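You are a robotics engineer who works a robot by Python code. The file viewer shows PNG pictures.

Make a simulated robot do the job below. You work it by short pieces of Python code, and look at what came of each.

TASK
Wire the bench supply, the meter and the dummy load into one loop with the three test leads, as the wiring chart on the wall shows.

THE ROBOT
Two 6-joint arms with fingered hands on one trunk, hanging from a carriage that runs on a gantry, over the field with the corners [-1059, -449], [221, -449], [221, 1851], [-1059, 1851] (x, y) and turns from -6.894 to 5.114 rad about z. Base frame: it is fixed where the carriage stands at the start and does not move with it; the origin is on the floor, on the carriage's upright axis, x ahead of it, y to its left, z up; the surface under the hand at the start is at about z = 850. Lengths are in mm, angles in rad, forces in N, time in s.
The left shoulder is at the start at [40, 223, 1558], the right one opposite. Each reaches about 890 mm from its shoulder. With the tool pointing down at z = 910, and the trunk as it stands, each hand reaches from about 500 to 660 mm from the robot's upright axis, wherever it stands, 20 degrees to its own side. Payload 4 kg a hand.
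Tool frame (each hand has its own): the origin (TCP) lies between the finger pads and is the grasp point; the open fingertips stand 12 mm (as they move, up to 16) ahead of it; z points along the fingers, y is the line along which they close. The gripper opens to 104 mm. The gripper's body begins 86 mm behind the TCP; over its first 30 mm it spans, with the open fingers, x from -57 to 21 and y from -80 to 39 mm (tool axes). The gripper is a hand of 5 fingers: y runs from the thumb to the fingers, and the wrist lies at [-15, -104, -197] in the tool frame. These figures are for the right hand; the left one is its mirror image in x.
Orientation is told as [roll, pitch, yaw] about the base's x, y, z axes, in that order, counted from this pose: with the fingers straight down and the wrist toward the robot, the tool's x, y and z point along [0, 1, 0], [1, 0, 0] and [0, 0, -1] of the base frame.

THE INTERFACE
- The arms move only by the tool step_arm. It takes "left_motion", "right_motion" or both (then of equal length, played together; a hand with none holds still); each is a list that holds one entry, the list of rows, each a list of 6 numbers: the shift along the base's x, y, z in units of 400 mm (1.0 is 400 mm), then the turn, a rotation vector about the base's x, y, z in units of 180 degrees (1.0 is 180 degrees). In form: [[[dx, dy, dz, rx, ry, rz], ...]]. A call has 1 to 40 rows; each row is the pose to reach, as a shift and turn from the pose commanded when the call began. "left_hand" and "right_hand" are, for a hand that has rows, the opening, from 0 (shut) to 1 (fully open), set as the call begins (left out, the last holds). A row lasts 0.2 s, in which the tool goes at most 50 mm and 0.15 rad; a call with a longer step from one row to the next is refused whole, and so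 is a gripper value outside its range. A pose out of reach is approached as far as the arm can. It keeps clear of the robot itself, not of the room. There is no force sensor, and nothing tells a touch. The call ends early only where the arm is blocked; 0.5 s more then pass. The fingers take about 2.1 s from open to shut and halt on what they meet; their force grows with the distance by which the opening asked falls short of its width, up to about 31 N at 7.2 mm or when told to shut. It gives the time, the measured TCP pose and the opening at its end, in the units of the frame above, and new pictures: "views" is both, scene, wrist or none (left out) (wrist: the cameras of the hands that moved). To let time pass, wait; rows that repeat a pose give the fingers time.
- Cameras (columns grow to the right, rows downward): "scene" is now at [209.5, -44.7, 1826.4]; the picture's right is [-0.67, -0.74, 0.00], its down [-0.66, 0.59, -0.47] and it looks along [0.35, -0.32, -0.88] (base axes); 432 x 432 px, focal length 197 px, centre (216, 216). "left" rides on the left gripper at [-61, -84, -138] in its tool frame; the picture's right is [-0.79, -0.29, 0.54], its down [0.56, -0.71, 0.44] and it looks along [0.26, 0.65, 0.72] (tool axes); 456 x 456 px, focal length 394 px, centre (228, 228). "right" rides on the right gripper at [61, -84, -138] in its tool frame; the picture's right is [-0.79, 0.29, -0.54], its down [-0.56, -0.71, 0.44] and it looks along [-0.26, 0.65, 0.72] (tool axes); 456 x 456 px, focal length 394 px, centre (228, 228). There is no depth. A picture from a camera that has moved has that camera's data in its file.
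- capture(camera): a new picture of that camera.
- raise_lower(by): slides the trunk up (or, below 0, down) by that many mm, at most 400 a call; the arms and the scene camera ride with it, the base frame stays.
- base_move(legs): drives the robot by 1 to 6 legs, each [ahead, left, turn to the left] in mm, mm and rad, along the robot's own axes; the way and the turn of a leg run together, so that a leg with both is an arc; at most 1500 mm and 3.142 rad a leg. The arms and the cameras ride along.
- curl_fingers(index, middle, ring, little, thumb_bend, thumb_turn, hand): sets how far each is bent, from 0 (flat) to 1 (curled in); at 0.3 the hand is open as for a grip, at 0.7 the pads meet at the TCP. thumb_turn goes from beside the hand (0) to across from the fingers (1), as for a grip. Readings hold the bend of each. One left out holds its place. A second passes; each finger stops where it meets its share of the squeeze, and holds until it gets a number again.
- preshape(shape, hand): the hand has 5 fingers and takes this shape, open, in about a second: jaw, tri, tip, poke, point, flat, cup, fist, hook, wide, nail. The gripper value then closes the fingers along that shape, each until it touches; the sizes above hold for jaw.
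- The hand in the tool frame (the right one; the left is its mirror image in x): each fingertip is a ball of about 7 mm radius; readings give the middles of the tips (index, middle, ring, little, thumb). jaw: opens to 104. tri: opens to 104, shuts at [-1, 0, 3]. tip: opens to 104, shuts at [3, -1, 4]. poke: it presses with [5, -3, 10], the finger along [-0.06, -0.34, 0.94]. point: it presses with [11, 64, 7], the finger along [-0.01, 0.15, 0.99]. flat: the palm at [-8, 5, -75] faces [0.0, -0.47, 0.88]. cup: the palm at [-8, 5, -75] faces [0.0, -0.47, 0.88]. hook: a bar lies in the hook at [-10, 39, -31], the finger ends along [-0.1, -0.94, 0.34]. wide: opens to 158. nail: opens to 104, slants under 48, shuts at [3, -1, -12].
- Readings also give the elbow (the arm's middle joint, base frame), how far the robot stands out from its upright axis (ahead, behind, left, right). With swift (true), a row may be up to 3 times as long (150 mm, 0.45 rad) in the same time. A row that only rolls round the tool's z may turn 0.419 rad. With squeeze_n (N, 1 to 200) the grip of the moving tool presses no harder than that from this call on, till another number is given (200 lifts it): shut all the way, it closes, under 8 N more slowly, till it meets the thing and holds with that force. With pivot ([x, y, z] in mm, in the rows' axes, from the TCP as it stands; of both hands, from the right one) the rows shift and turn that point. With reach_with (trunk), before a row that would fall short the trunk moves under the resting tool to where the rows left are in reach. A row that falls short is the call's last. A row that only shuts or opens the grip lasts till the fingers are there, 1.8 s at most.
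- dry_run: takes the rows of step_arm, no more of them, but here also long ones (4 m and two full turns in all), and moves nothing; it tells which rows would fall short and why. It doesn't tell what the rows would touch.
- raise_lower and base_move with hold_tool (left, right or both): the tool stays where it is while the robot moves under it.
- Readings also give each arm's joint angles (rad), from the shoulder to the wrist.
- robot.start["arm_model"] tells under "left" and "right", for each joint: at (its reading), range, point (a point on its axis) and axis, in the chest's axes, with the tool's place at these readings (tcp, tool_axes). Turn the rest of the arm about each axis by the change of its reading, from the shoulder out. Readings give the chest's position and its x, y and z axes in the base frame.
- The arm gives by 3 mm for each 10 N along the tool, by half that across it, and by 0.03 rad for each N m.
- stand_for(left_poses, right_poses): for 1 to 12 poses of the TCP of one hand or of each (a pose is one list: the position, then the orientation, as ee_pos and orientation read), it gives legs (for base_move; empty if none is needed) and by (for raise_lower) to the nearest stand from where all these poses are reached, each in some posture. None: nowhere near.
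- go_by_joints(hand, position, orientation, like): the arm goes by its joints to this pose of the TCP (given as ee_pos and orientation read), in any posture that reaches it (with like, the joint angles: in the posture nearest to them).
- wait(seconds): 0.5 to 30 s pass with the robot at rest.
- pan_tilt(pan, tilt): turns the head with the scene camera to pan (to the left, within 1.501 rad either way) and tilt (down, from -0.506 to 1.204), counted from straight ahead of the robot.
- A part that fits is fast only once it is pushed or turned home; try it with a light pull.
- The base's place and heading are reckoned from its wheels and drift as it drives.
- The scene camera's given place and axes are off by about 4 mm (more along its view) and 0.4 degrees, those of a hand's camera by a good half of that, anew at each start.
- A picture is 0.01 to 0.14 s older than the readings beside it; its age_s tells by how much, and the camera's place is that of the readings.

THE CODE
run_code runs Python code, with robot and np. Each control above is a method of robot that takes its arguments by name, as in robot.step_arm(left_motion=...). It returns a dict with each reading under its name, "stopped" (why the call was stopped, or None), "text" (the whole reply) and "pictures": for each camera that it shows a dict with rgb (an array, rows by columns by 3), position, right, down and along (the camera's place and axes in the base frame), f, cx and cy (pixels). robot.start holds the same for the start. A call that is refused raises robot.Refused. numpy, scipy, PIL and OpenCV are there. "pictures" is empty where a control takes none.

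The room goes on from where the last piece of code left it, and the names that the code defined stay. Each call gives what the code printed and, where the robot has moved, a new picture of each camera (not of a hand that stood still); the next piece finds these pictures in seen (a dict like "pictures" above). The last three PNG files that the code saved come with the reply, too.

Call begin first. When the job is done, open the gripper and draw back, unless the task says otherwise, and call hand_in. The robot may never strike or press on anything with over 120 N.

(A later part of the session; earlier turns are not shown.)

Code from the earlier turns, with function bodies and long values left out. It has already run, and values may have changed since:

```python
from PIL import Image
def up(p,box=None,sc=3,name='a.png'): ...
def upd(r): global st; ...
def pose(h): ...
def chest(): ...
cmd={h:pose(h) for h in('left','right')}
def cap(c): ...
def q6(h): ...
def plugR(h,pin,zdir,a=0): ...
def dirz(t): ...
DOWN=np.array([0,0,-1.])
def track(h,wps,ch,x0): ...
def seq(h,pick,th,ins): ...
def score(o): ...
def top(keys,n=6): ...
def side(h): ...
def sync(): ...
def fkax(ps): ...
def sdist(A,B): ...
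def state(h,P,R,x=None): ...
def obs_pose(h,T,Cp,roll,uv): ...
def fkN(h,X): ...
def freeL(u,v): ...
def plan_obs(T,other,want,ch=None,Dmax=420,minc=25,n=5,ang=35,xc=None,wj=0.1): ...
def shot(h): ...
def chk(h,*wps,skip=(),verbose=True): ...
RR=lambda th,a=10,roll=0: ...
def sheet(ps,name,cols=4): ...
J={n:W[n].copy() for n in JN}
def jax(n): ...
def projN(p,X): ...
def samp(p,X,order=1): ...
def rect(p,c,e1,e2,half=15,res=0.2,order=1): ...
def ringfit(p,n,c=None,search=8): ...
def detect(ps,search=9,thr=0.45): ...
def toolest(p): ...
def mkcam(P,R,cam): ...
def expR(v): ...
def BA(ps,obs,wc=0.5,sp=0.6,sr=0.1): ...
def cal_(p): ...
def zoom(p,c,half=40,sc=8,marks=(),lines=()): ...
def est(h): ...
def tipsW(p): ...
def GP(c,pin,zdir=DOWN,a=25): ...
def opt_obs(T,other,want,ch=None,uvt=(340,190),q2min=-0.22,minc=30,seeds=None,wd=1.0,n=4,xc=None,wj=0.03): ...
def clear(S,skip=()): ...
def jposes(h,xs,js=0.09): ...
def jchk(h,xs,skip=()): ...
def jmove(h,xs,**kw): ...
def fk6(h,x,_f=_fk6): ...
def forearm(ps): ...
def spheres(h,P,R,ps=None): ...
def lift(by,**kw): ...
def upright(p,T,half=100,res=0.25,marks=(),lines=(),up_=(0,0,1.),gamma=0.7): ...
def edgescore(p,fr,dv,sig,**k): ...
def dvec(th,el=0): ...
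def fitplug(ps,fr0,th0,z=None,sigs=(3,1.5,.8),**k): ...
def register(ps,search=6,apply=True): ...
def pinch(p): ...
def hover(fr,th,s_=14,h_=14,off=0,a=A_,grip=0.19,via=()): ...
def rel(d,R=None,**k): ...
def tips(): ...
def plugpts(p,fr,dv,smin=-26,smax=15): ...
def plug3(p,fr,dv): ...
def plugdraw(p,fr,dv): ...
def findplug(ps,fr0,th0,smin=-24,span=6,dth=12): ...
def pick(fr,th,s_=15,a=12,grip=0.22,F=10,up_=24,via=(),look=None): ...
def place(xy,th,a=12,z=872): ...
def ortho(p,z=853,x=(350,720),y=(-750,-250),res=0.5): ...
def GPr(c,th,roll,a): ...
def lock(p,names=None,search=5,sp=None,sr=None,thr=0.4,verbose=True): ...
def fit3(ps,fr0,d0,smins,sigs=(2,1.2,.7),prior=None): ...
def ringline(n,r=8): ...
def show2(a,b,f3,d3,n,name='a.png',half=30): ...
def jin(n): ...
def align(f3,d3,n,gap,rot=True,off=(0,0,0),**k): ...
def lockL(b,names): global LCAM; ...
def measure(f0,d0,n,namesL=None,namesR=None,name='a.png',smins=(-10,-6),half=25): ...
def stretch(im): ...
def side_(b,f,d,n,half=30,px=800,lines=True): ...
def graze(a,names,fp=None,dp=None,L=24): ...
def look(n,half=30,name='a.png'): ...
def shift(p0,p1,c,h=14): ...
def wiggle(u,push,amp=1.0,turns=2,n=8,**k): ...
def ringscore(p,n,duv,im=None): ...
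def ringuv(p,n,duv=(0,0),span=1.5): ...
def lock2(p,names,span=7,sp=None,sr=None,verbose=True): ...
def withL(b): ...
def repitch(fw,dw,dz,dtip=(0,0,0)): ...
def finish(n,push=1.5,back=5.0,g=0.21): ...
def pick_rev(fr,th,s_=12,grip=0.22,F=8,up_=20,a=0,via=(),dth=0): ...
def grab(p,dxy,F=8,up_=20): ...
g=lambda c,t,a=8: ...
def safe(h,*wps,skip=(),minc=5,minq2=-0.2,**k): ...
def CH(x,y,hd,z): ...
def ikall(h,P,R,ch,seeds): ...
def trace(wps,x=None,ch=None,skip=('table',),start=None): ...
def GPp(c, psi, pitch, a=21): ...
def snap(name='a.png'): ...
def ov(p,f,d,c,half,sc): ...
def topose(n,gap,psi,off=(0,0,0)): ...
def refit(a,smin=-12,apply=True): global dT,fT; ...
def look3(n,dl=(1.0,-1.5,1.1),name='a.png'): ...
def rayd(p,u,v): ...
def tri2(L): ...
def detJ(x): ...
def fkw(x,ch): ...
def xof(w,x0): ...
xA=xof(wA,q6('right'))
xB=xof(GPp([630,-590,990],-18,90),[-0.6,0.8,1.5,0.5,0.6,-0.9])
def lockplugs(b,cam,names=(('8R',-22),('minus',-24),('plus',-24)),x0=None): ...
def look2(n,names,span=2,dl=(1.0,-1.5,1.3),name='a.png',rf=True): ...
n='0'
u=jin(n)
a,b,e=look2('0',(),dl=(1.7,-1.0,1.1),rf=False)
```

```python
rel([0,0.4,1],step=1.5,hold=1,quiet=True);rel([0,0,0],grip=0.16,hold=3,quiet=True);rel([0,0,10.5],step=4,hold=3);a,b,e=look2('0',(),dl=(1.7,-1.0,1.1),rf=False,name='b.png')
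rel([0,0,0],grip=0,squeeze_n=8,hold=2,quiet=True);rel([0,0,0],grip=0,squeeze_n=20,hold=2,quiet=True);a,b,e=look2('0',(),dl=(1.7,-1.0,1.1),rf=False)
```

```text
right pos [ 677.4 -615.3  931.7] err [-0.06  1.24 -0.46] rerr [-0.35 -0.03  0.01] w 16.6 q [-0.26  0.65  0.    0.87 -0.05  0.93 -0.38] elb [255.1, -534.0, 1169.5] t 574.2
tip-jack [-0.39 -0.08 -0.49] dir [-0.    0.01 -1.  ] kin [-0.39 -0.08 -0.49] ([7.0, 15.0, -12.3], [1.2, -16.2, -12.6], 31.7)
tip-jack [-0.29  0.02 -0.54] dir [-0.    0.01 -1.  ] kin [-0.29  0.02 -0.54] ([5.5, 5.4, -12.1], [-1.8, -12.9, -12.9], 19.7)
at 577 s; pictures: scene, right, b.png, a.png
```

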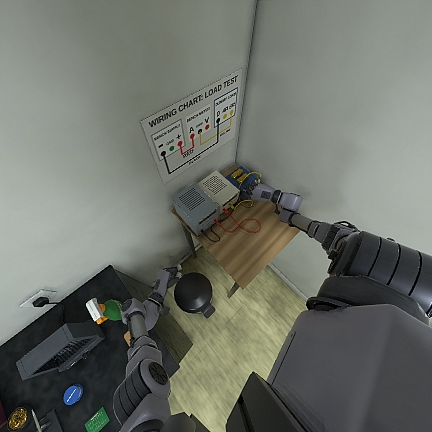

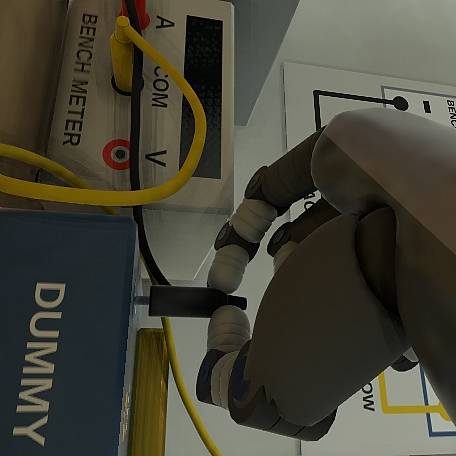

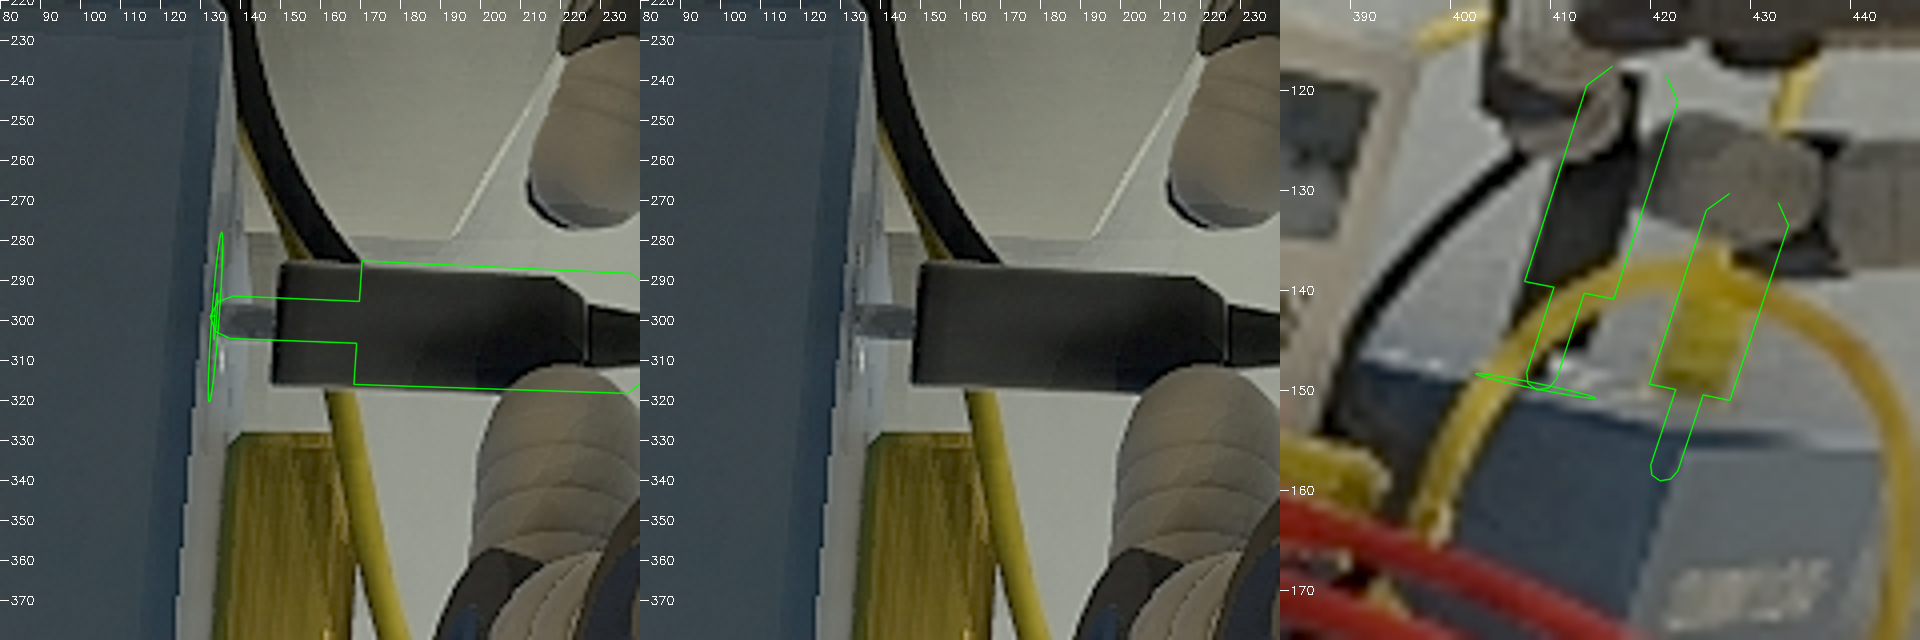

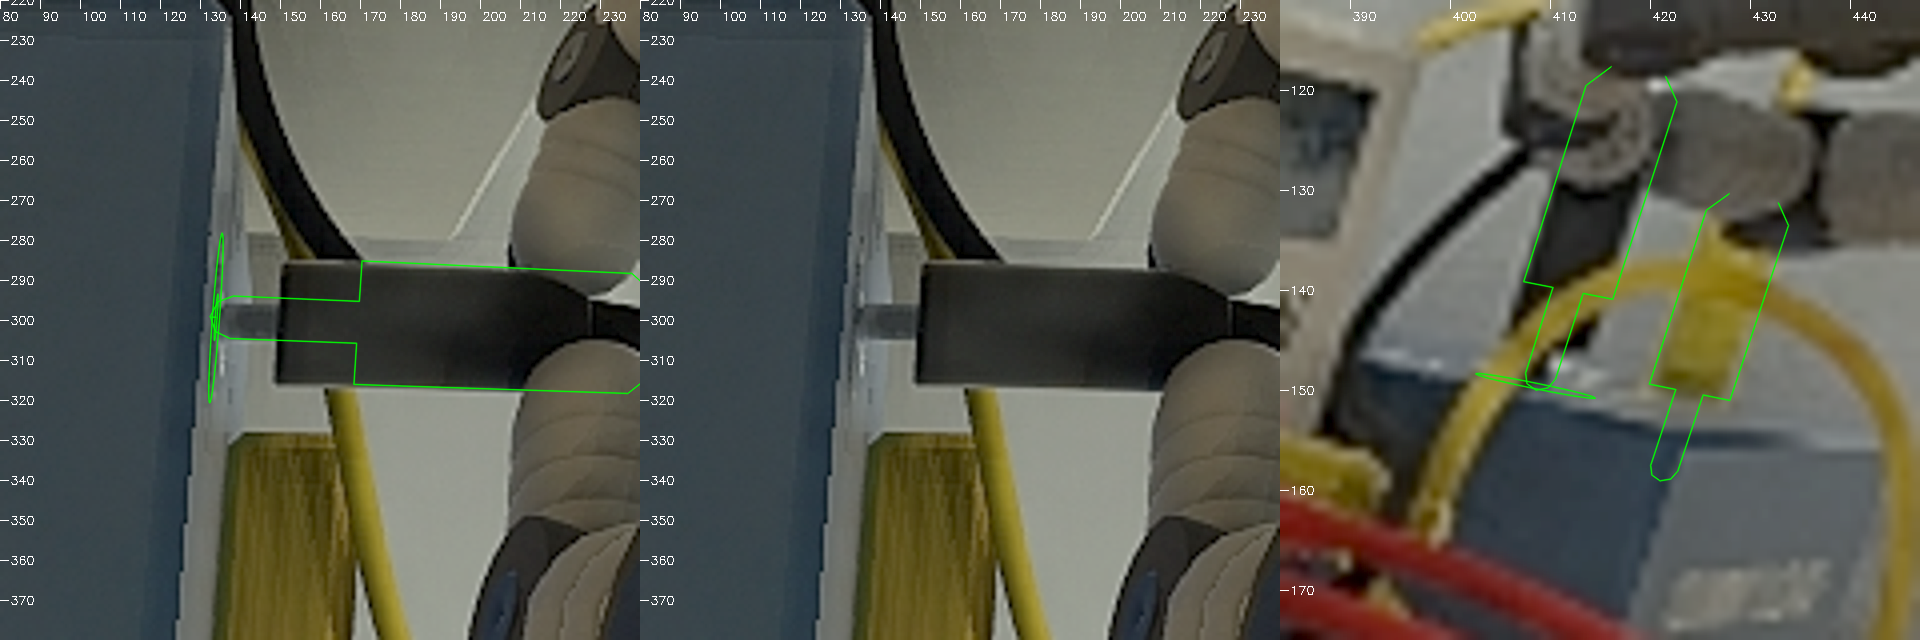

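```python
wiggle(u,5.5,0.9,turns=2,grip=0,squeeze_n=22);rel([-0.6,0,0],quiet=True);wiggle(u,3.5,1.0,turns=2);a,b,e=look2('0',(),dl=(1.7,-1.0,1.1),rf=False)
```

```text
right pos [ 679.1 -616.1  929.9] err [1.64 0.44 3.24] rerr [-0.28 -0.18  0.31] w 2.3 q [-0.24  0.65  0.    0.84 -0.07  0.96 -0.38] elb [260.9, -529.1, 1167.9] t 580.4
right pos [ 678.7 -617.4  926.9] err [ 1.84 -0.86  3.74] rerr [-0.46 -0.16  0.23] w 2.5 q [-0.23  0.64  0.    0.82 -0.08  0.97 -0.38] elb [262.4, -526.5, 1167.0] t 584.7
tip-jack [ 0.36 -1.53 -6.63] dir [ 0.    0.01 -1.  ] kin [ 0.36 -1.53 -6.63] ([5.5, 5.4, -12.1], [-1.2, -11.9, -13.0], 18.6)
at 585 s; pictures: scene, right, a.png
```

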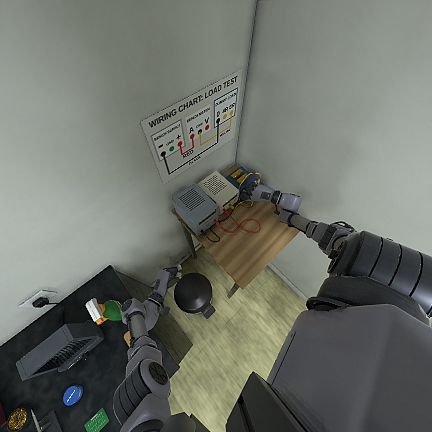

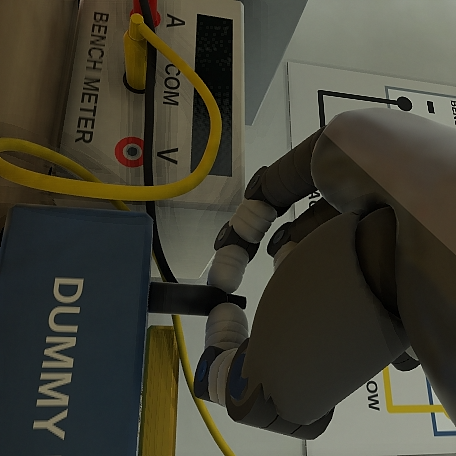

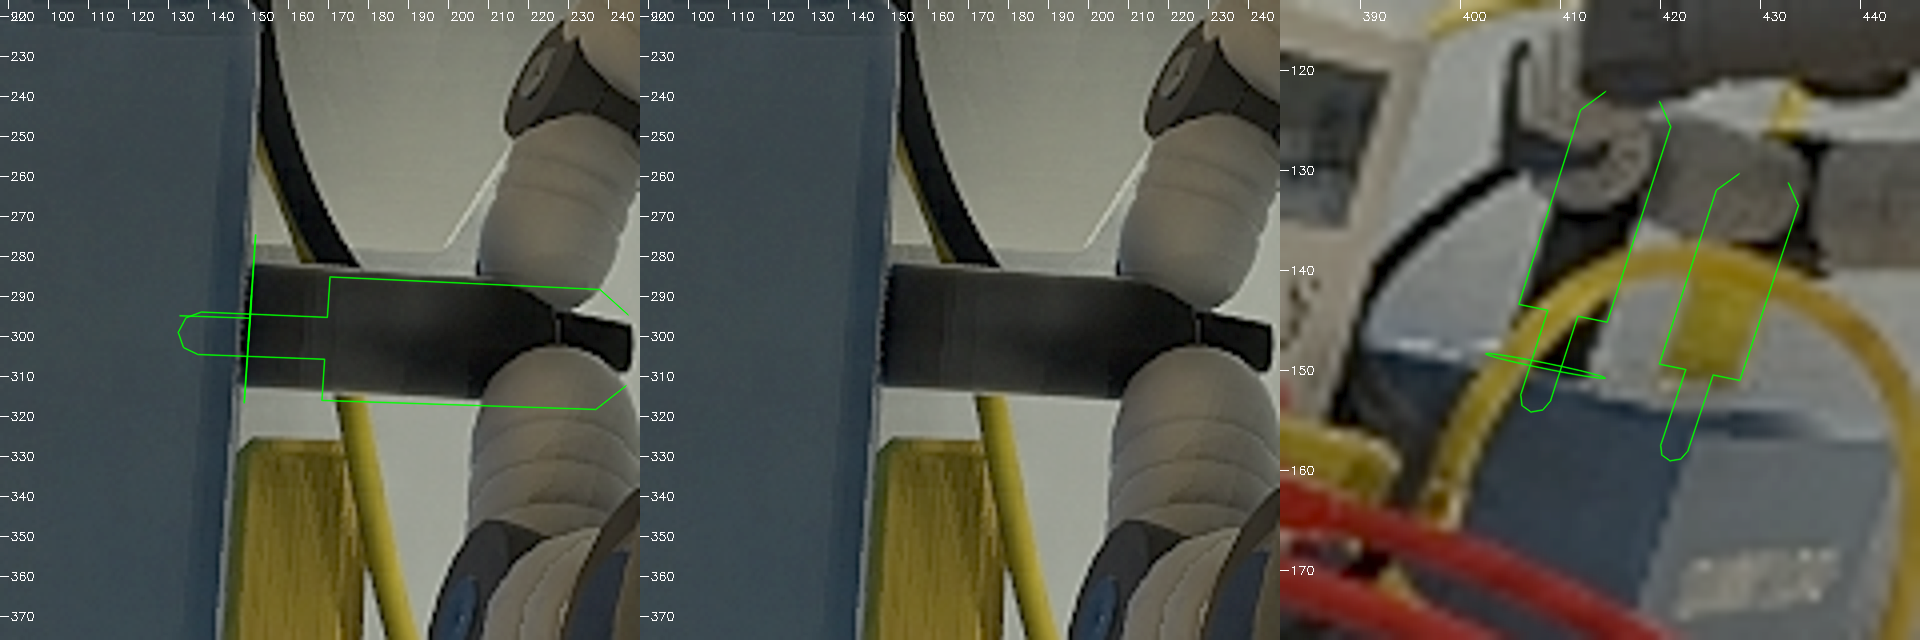

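```python
rel([0,0.7,0],quiet=True);wiggle(u,1.3,0.6,turns=1);rel([0.6,0,5],step=1.5,hold=1);rel([0,0,0],grip=0.17,hold=3,quiet=True)
rel([0,0,4],step=4,hold=2,quiet=True);a,b,e=look2('0',(),dl=(1.7,-1.0,1.1),rf=False)
P,R=cmd['right'];safe('right',(P+np.r_[dirz(164)[:2]*25,8],R),(P+np.r_[dirz(168)[:2]*45,25],R),skip=('table','meter','load'),step=6,hold=2);snap('b.png')
```

```text
right pos [ 679.1 -617.1  926.8] err [ 2.24 -1.26  4.94] rerr [-0.4  -0.18  0.06] w 2.5 q [-0.22  0.64  0.    0.81 -0.08  0.97 -0.38] elb [262.1, -527.9, 1164.7] t 587.3
right pos [ 677.4 -617.   928.1] err [-0.06 -1.16  1.24] rerr [-0.51  0.03  0.18] w 2.6 q [-0.23  0.64  0.    0.83 -0.07  0.96 -0.38] elb [264.9, -527.1, 1168.5] t 588.5
tip-jack [-0.55  0.87 -2.36] dir [-0.    0.01 -1.  ] kin [-0.55  0.87 -2.36] ([6.7, 14.7, -12.8], [-0.1, -17.5, -12.9], 32.9)
chk (22.754, 'wally', 5) margin 0.62 other 410 q2min 0.66 [-0.54  0.73  1.22  0.21  0.82 -0.54]
right pos [ 632.9 -605.7  955. ] err [-0.55  0.79 -0.86] rerr [-0.37 -0.08 -0.01] w 18.0 q [-0.53  0.73  0.    1.21  0.2   0.81 -0.54] elb [199.3, -564.6, 1202.5] t 593.5
at 594 s; pictures: scene, right, a.png, b.png
```

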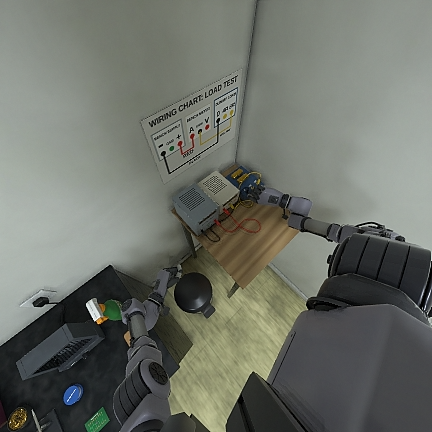

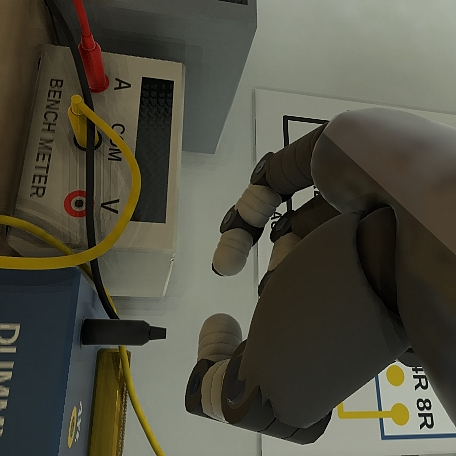

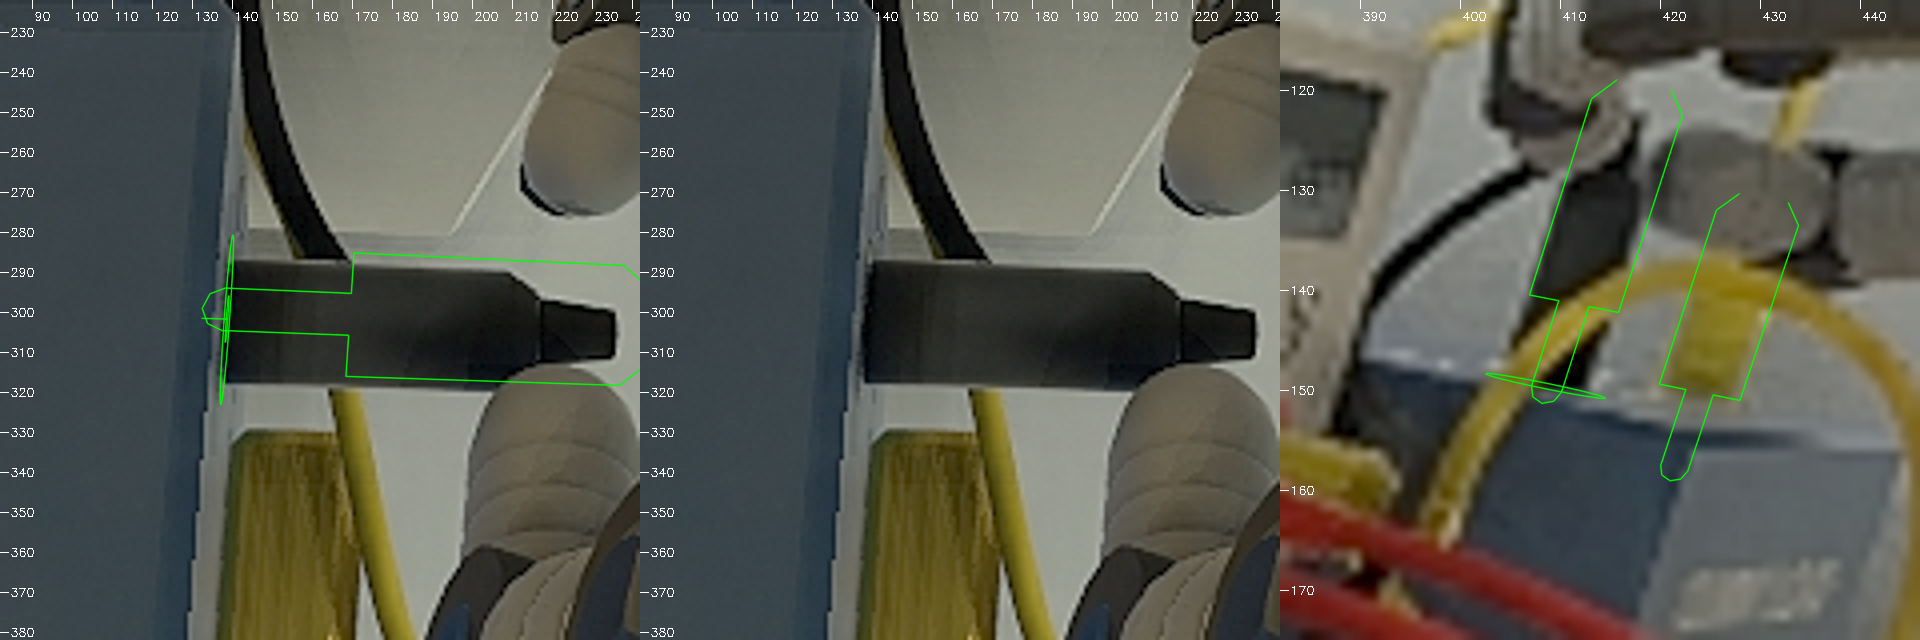

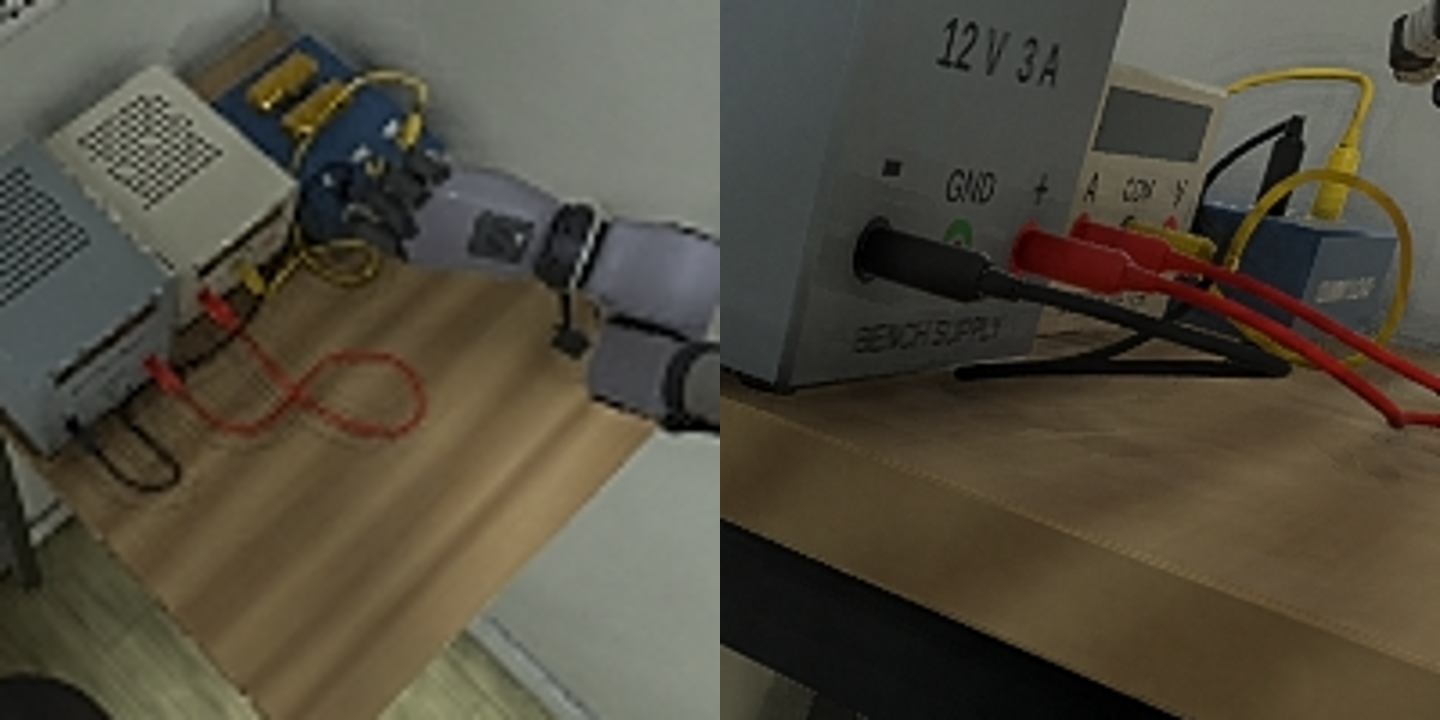

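```python
r=lift(50);print(r['stopped'],chest()[0])
xs=[xB+t*(xA-xB) for t in(0,0.1,0.2,0.3,0.4,0.5,0.6,0.7,0.8,0.9,1)];jchk('right',xs)
jmove('right',xs[:1],hold=2);pA=cal_(shot('right'))
jmove('right',xs[1:],hold=2);print(xA,q6('right'));pB=cal_(shot('right'))
Image.fromarray(np.hstack([np.asarray(Image.fromarray(np.asarray(p['rgb'])).resize((800,800),Image.BICUBIC)) for p in(pA,pB)])).save('a.png')
up(cap('scene'),(135,70,285,270),6,'b.png')
```

```text
None [ 166.6 -111.6 1492.3]
jchk (30.738, 'wally', 5) other 308
right pos [ 642.5 -594.8 1037.1] err [-0.69  0.39 -0.97] rerr [-0.04  0.14 -0.31] w 18.0 q [-0.7   0.86  0.    1.56  0.62  0.57 -0.97] elb [189.1, -602.4, 1301.6] t 596.3
right pos [ 545.9 -465.5  959.9] err [ 0.6   0.37 -0.28] rerr [0.06 0.05 0.17] w 18.0 q [-0.74  0.75  0.    1.92  0.25 -0.48  1.13] elb [158.0, -584.6, 1287.3] t 602.8
[-0.74  0.75  1.93  0.24 -0.49  1.14] [-0.74  0.75  1.92  0.25 -0.48  1.13]
at 603 s; pictures: scene, right, left, a.png, b.png
```

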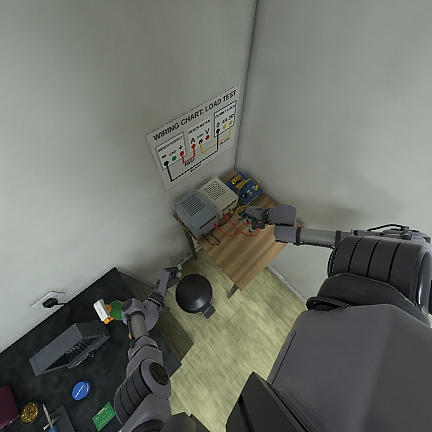

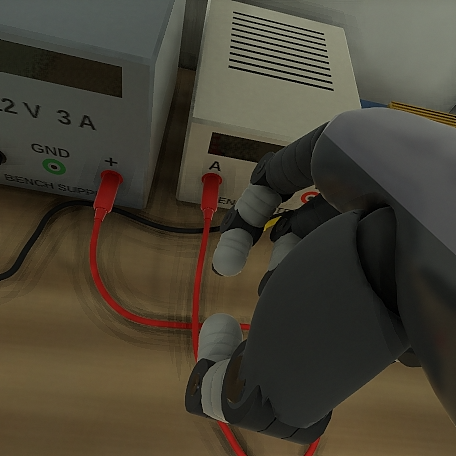

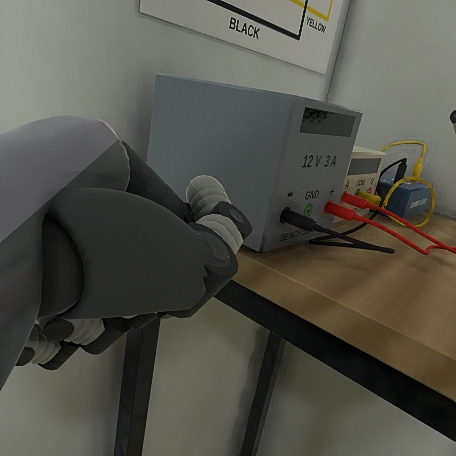

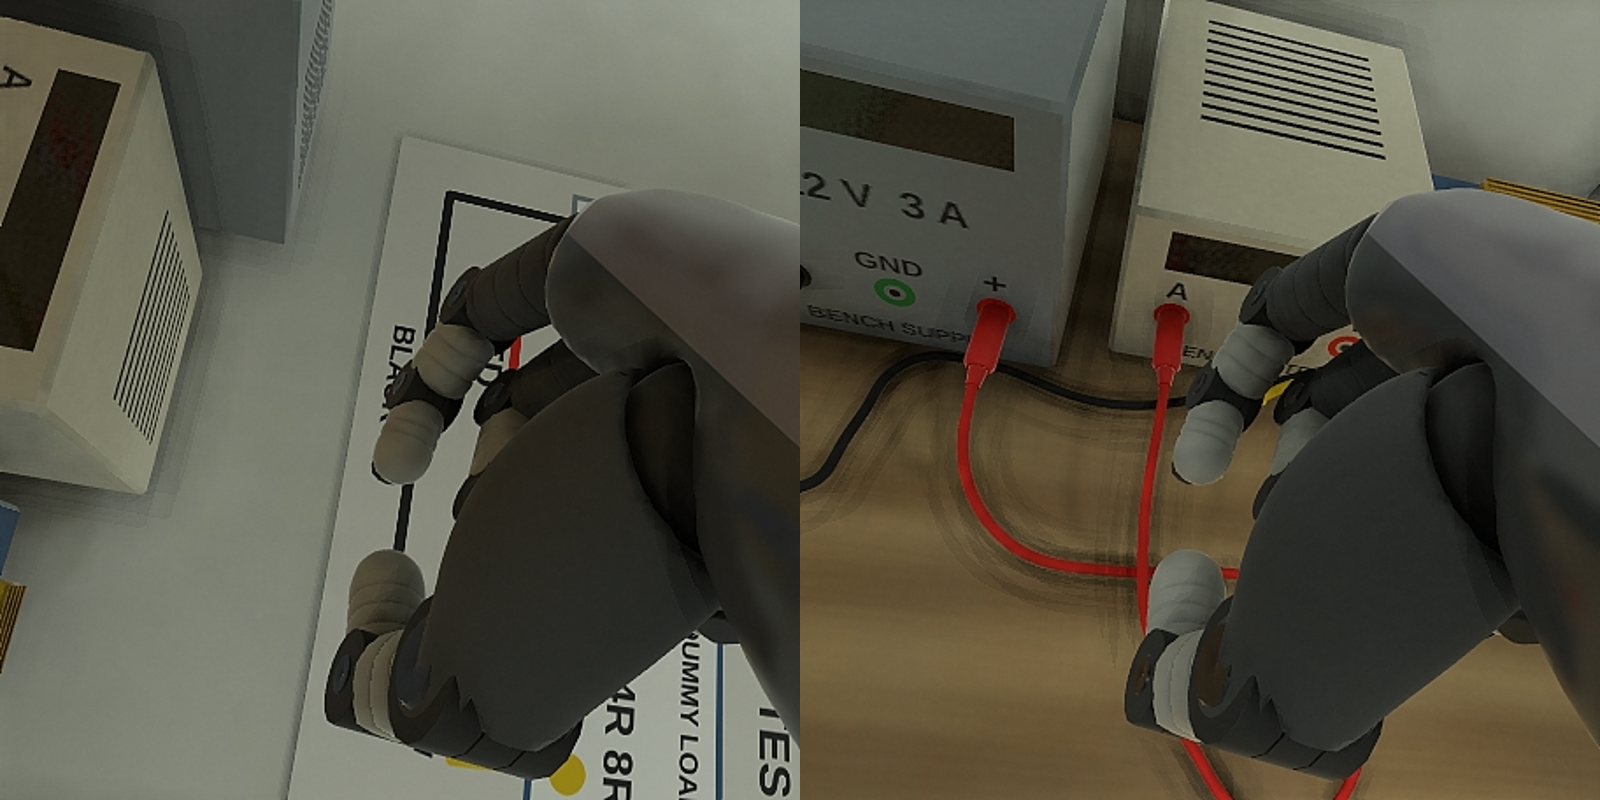

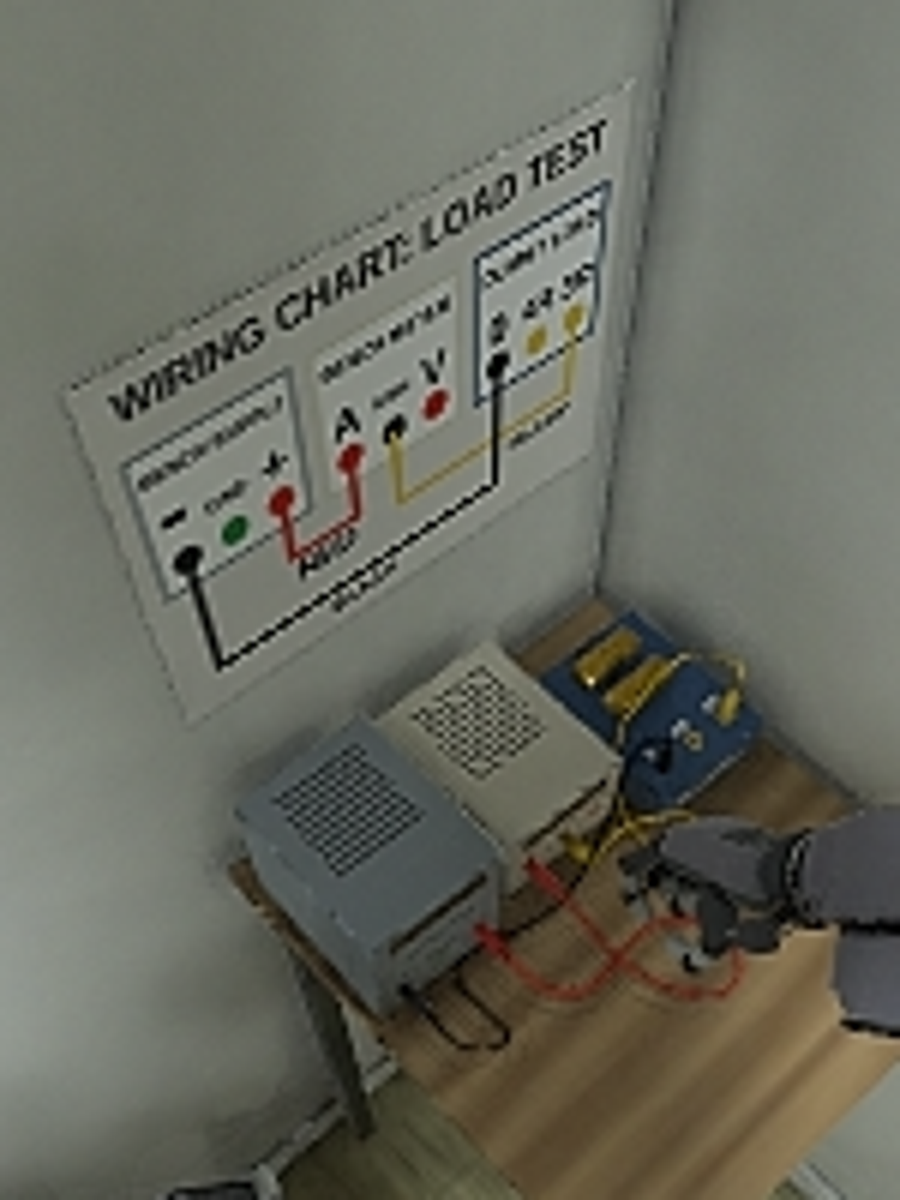

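```python
safe('right',GP([570,-470,965],dirz(45),DOWN,21),GP([632,-490,950],dirz(0),DOWN,21),step=20,rstep=0.09,hold=2,minc=8)
pM=cal_(shot('right'))
safe('right',GP([600,-430,955],dirz(0),DOWN,21),GP([612,-375,950],dirz(0),DOWN,21),step=20,hold=2,minc=8)
pS=cal_(shot('right'));print(pM['position'],pS['position'])
ims=[upright(p_,J[n_]-jin(n_)*10,24,0.1,up_=(0,-1.,0.01)) for p_,n_ in((pS,'minus'),(pS,'plus'),(pM,'A'),(pM,'COM'))]
Image.fromarray(np.hstack([stretch(i) for i in ims])).save('a.png')
bl=shot('left');Image.fromarray(zoom(bl,(365,185),90,6)).save('b.png')
```

```text
chk (30.339, 'supply', 3) margin 0.43 other 198 q2min 0.2 [-0.11  0.2   1.55 -0.47 -1.44  2.23]
right pos [ 634.6 -491.1  935.4] err [ 1.93 -0.7  -0.94] rerr [-0.01 -0.04 -0.12] w 18.0 q [-0.11  0.2   0.    1.54 -0.46 -1.44  2.23] elb [261.6, -392.1, 1153.5] t 607.0
chk (31.032, 'supply', 3) margin 0.3 other 129 q2min -0.11 [-0.1  -0.11  1.55 -0.77 -1.46  2.22]
right pos [ 616.4 -373.7  935.5] err [ 3.73  1.7  -0.84] rerr [-0.03 -0.16 -0.01] w 18.0 q [-0.09 -0.11  0.    1.54 -0.78 -1.46  2.23] elb [243.9, -287.8, 1151.7] t 608.9
[ 655.87 -422.43 1090.13] [ 637.59 -305.55 1089.91]
at 609 s; pictures: scene, right, a.png, b.png
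```

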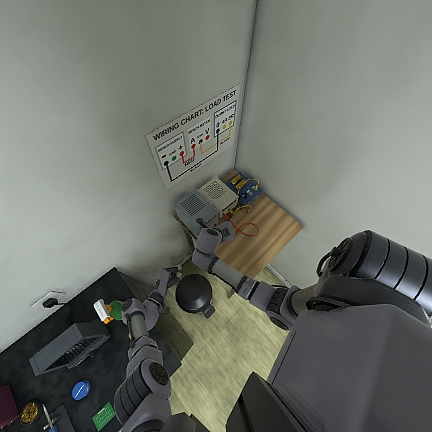

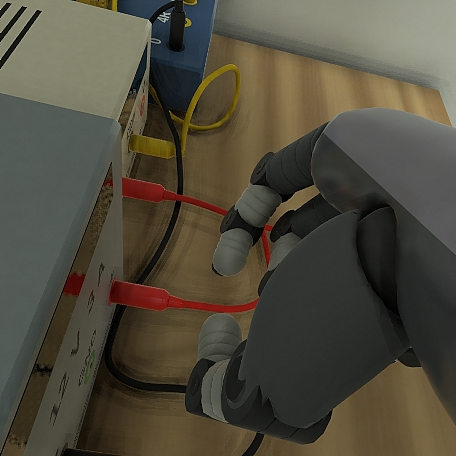

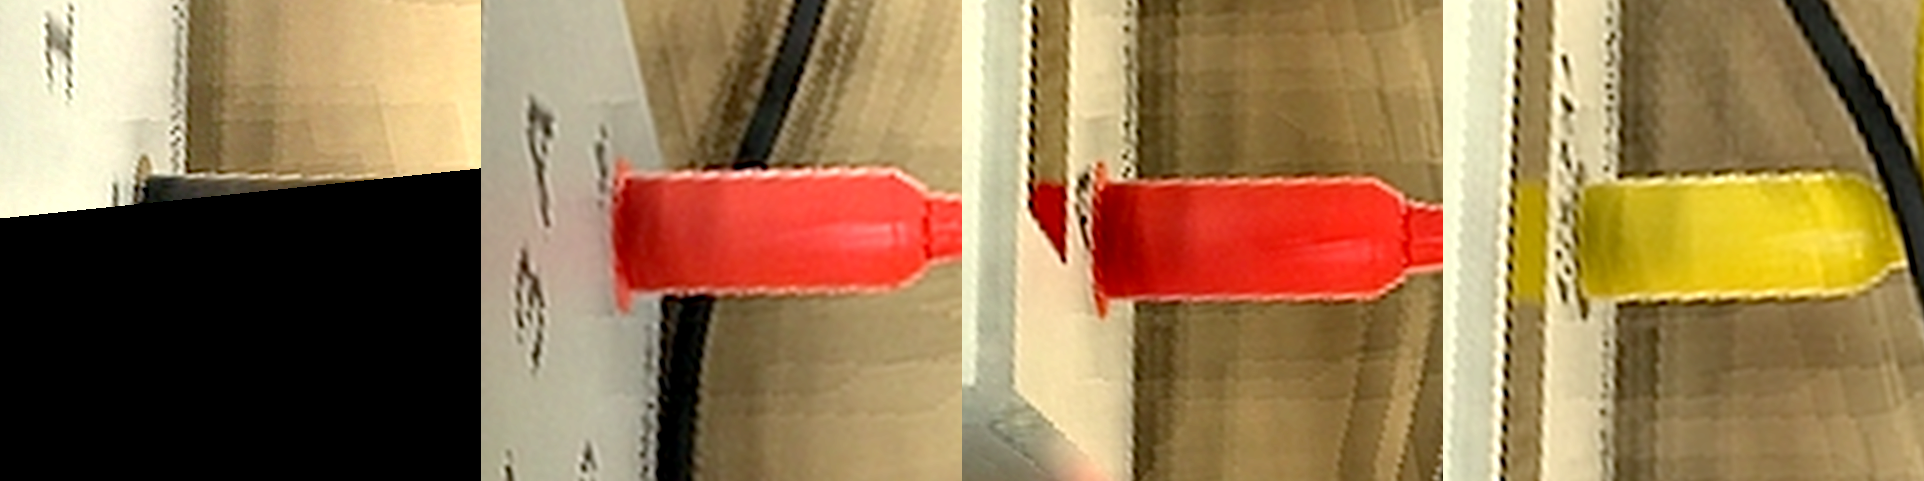

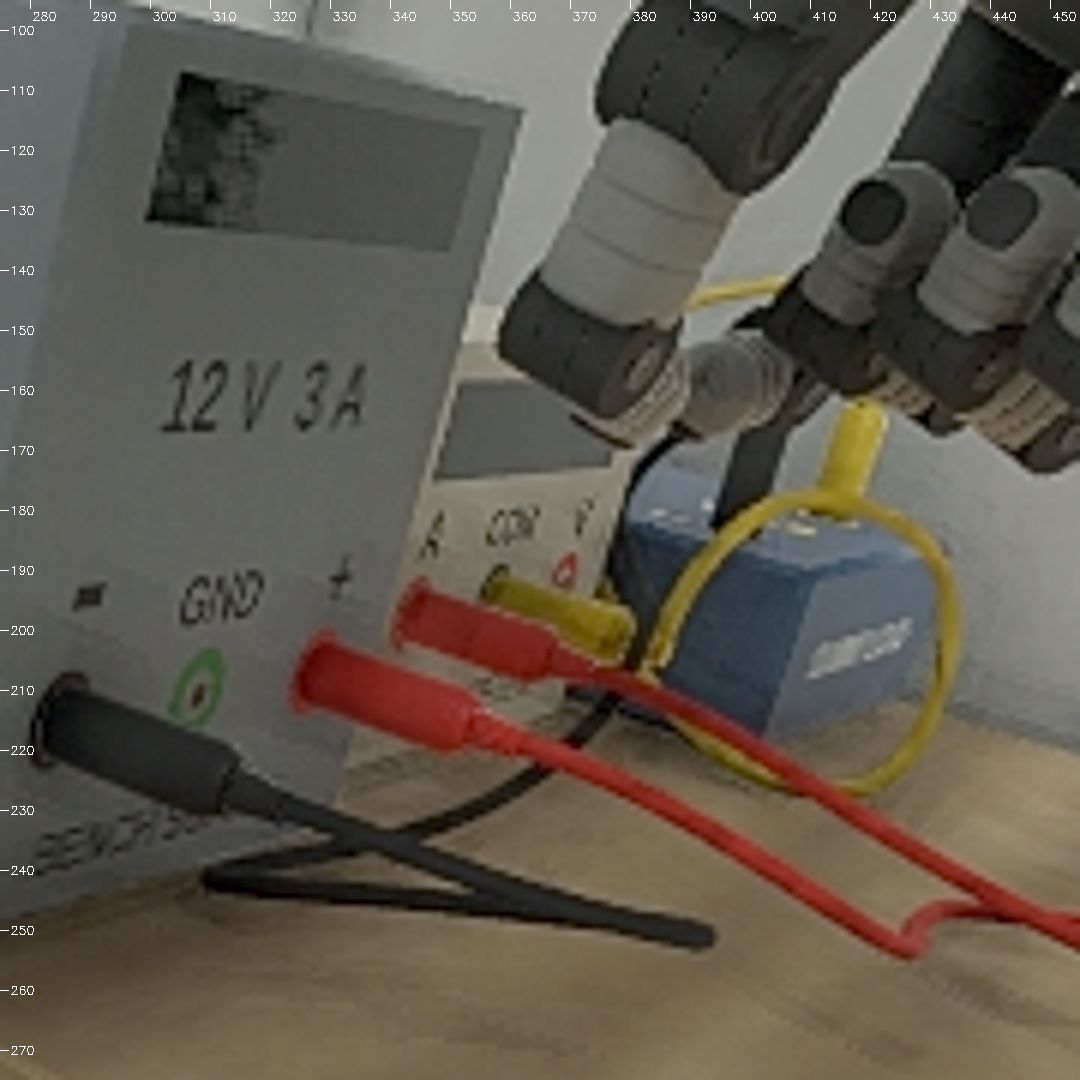

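```python
safe('right',GP([560,-430,975],dirz(10),DOWN,21),GP([490,-440,985],dirz(40),DOWN,18),step=20,rstep=0.09,minc=8)
c1,C1=chest();PLn,RLn=pose('left');Sl=state('left',PLn,RLn)[1];print([clear(Sl+[0,0,dz,0]) for dz in(0,40,80,120)])
r=lift(120);print(r['stopped'])
upd(robot.preshape(shape='jaw',hand='right'));upd(robot.preshape(shape='jaw',hand='left'))
r=upd(robot.wait(seconds=5));print(r['text'])
up(cap('scene'),(150,90,310,300),5,'a.png');pe=shot('right');Image.fromarray(np.asarray(pe['rgb'])).resize((912,912),Image.BICUBIC).save('b.png')
```

```text
chk (49.623, 'supply', 7) margin 0.32 other 148 q2min -0.08 [-0.7   0.2   2.08 -0.47 -1.07  1.75]
right pos [ 490.9 -439.9  969.9] err [ 0.68  0.43 -1.42] rerr [0.03 0.09 0.24] w 18.0 q [-0.7   0.21  0.    2.08 -0.46 -1.07  1.75] elb [76.4, -430.2, 1215.5] t 611.5
[(49.475, 'bottle2', 5), (51.588, 'bottle', 5), (52.561, 'bottle', 5), (64.684, 'bottle', 5)]
None
time_s: 620.6
left_ee_pos: [588.8, -140.5, 1012.1]
left_orientation: [-0.936, -0.414, -0.454]
left_gripper_width: 98.0
left_shape: jaw
left_bend: [0.31, 0.3, 0.3, 0.3, 0.33, 0.97]
left_fingertips: [[-10.9, 57.0, 2.6], [9.2, 59.3, 3.7], [31.1, 58.8, 0.9], [54.4, 54.5, -18.2], [0.5, -60.5, 2.1]]
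left_joint angles: [0.52, -0.195, 0.0, 0.328, 1.484, -1.115, -1.412]
left_elbow: [365.8, 89.5, 1332.8]
right_ee_pos: [490.2, -439.4, 1090.9]
right_orientation: [0.308, 0.06, -1.102]
right_gripper_width: 98.6
right_shape: jaw
right_bend: [0.3, 0.3, 0.3, 0.31, 0.34, 0.98]
right_fingertips: [[10.8, 58.3, 3.1], [-9.8, 59.7, 4.2], [-31.3, 59.0, 0.5], [-55.0, 54.3, -18.0], [-0.5, -59.0, 2.4]]
right_joint angles: [-0.703, 0.202, 0.0, 2.08, -0.464, -1.07, 1.749]
right_elbow: [74.7, -427.7, 1337.2]
trunk travel left (down, up): [-786.0, 14.0]
robot x, y, heading: [163.9, -109.2, 0.213]
stands out: [495.0, 223.0, 288.0, 471.0]
chest position: [166.4, -110.7, 1612.7]
chest axes: [[0.9781, 0.208, 0.0], [-0.208, 0.9781, 0.0], [0.0, 0.0, 1.0]]
head pan, tilt: [-0.951, 1.1]
at 621 s; pictures: scene, right, left, a.png, b.png
```

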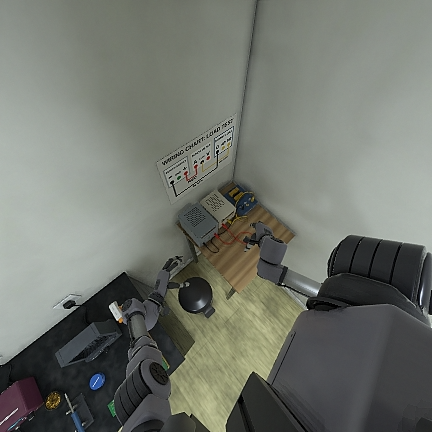

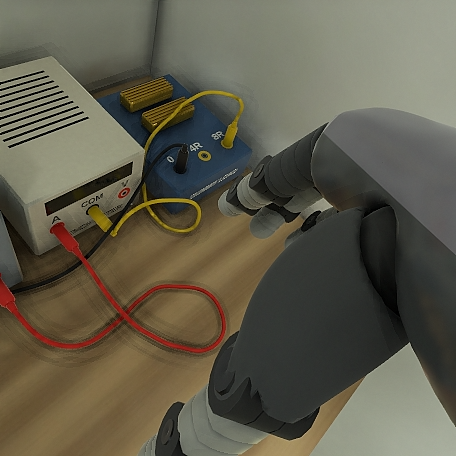

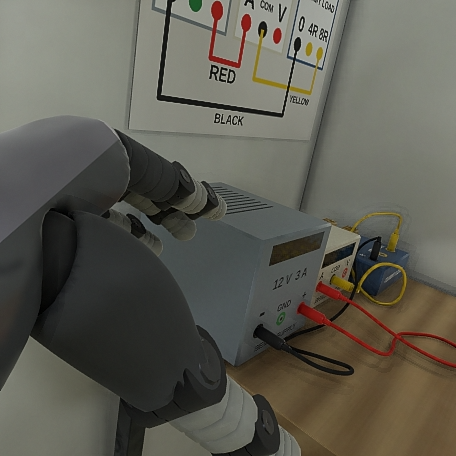

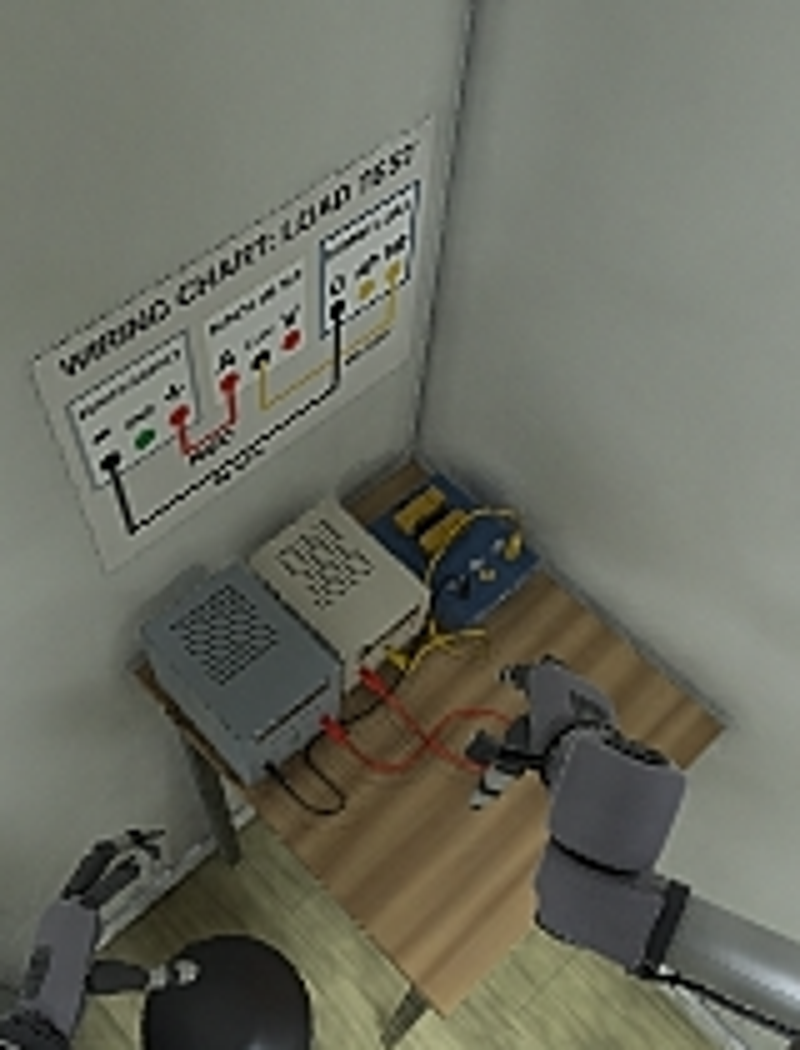

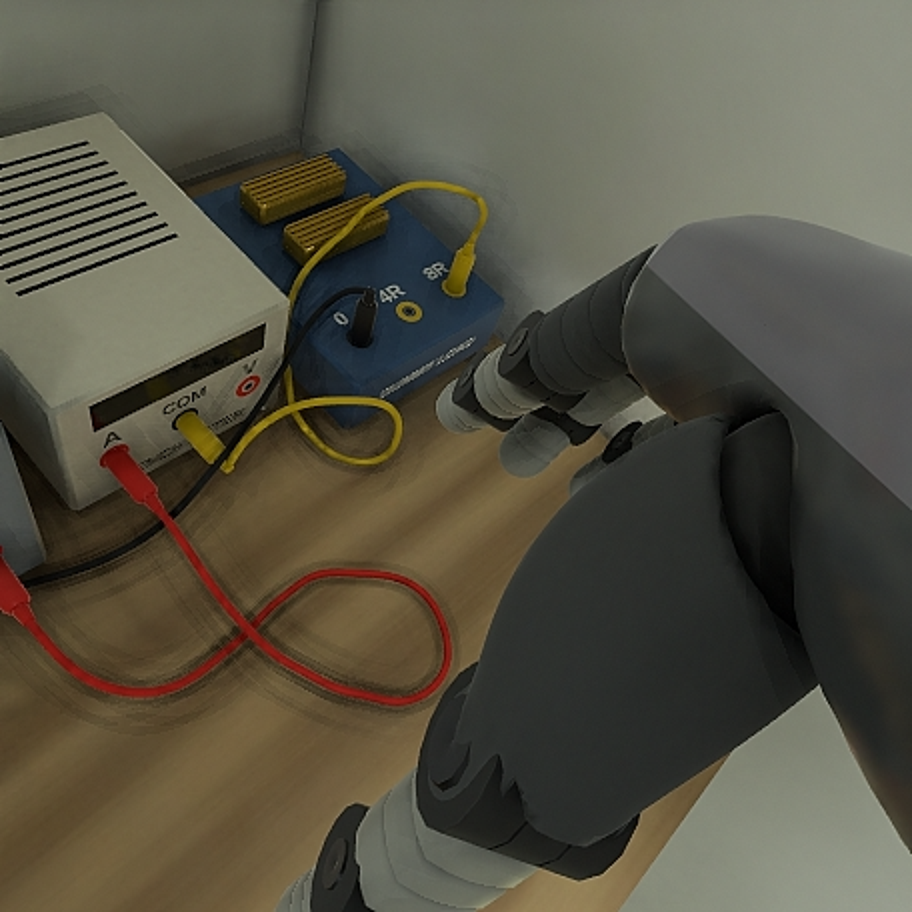

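Request:
hand_in()

```text
Handed in.
```

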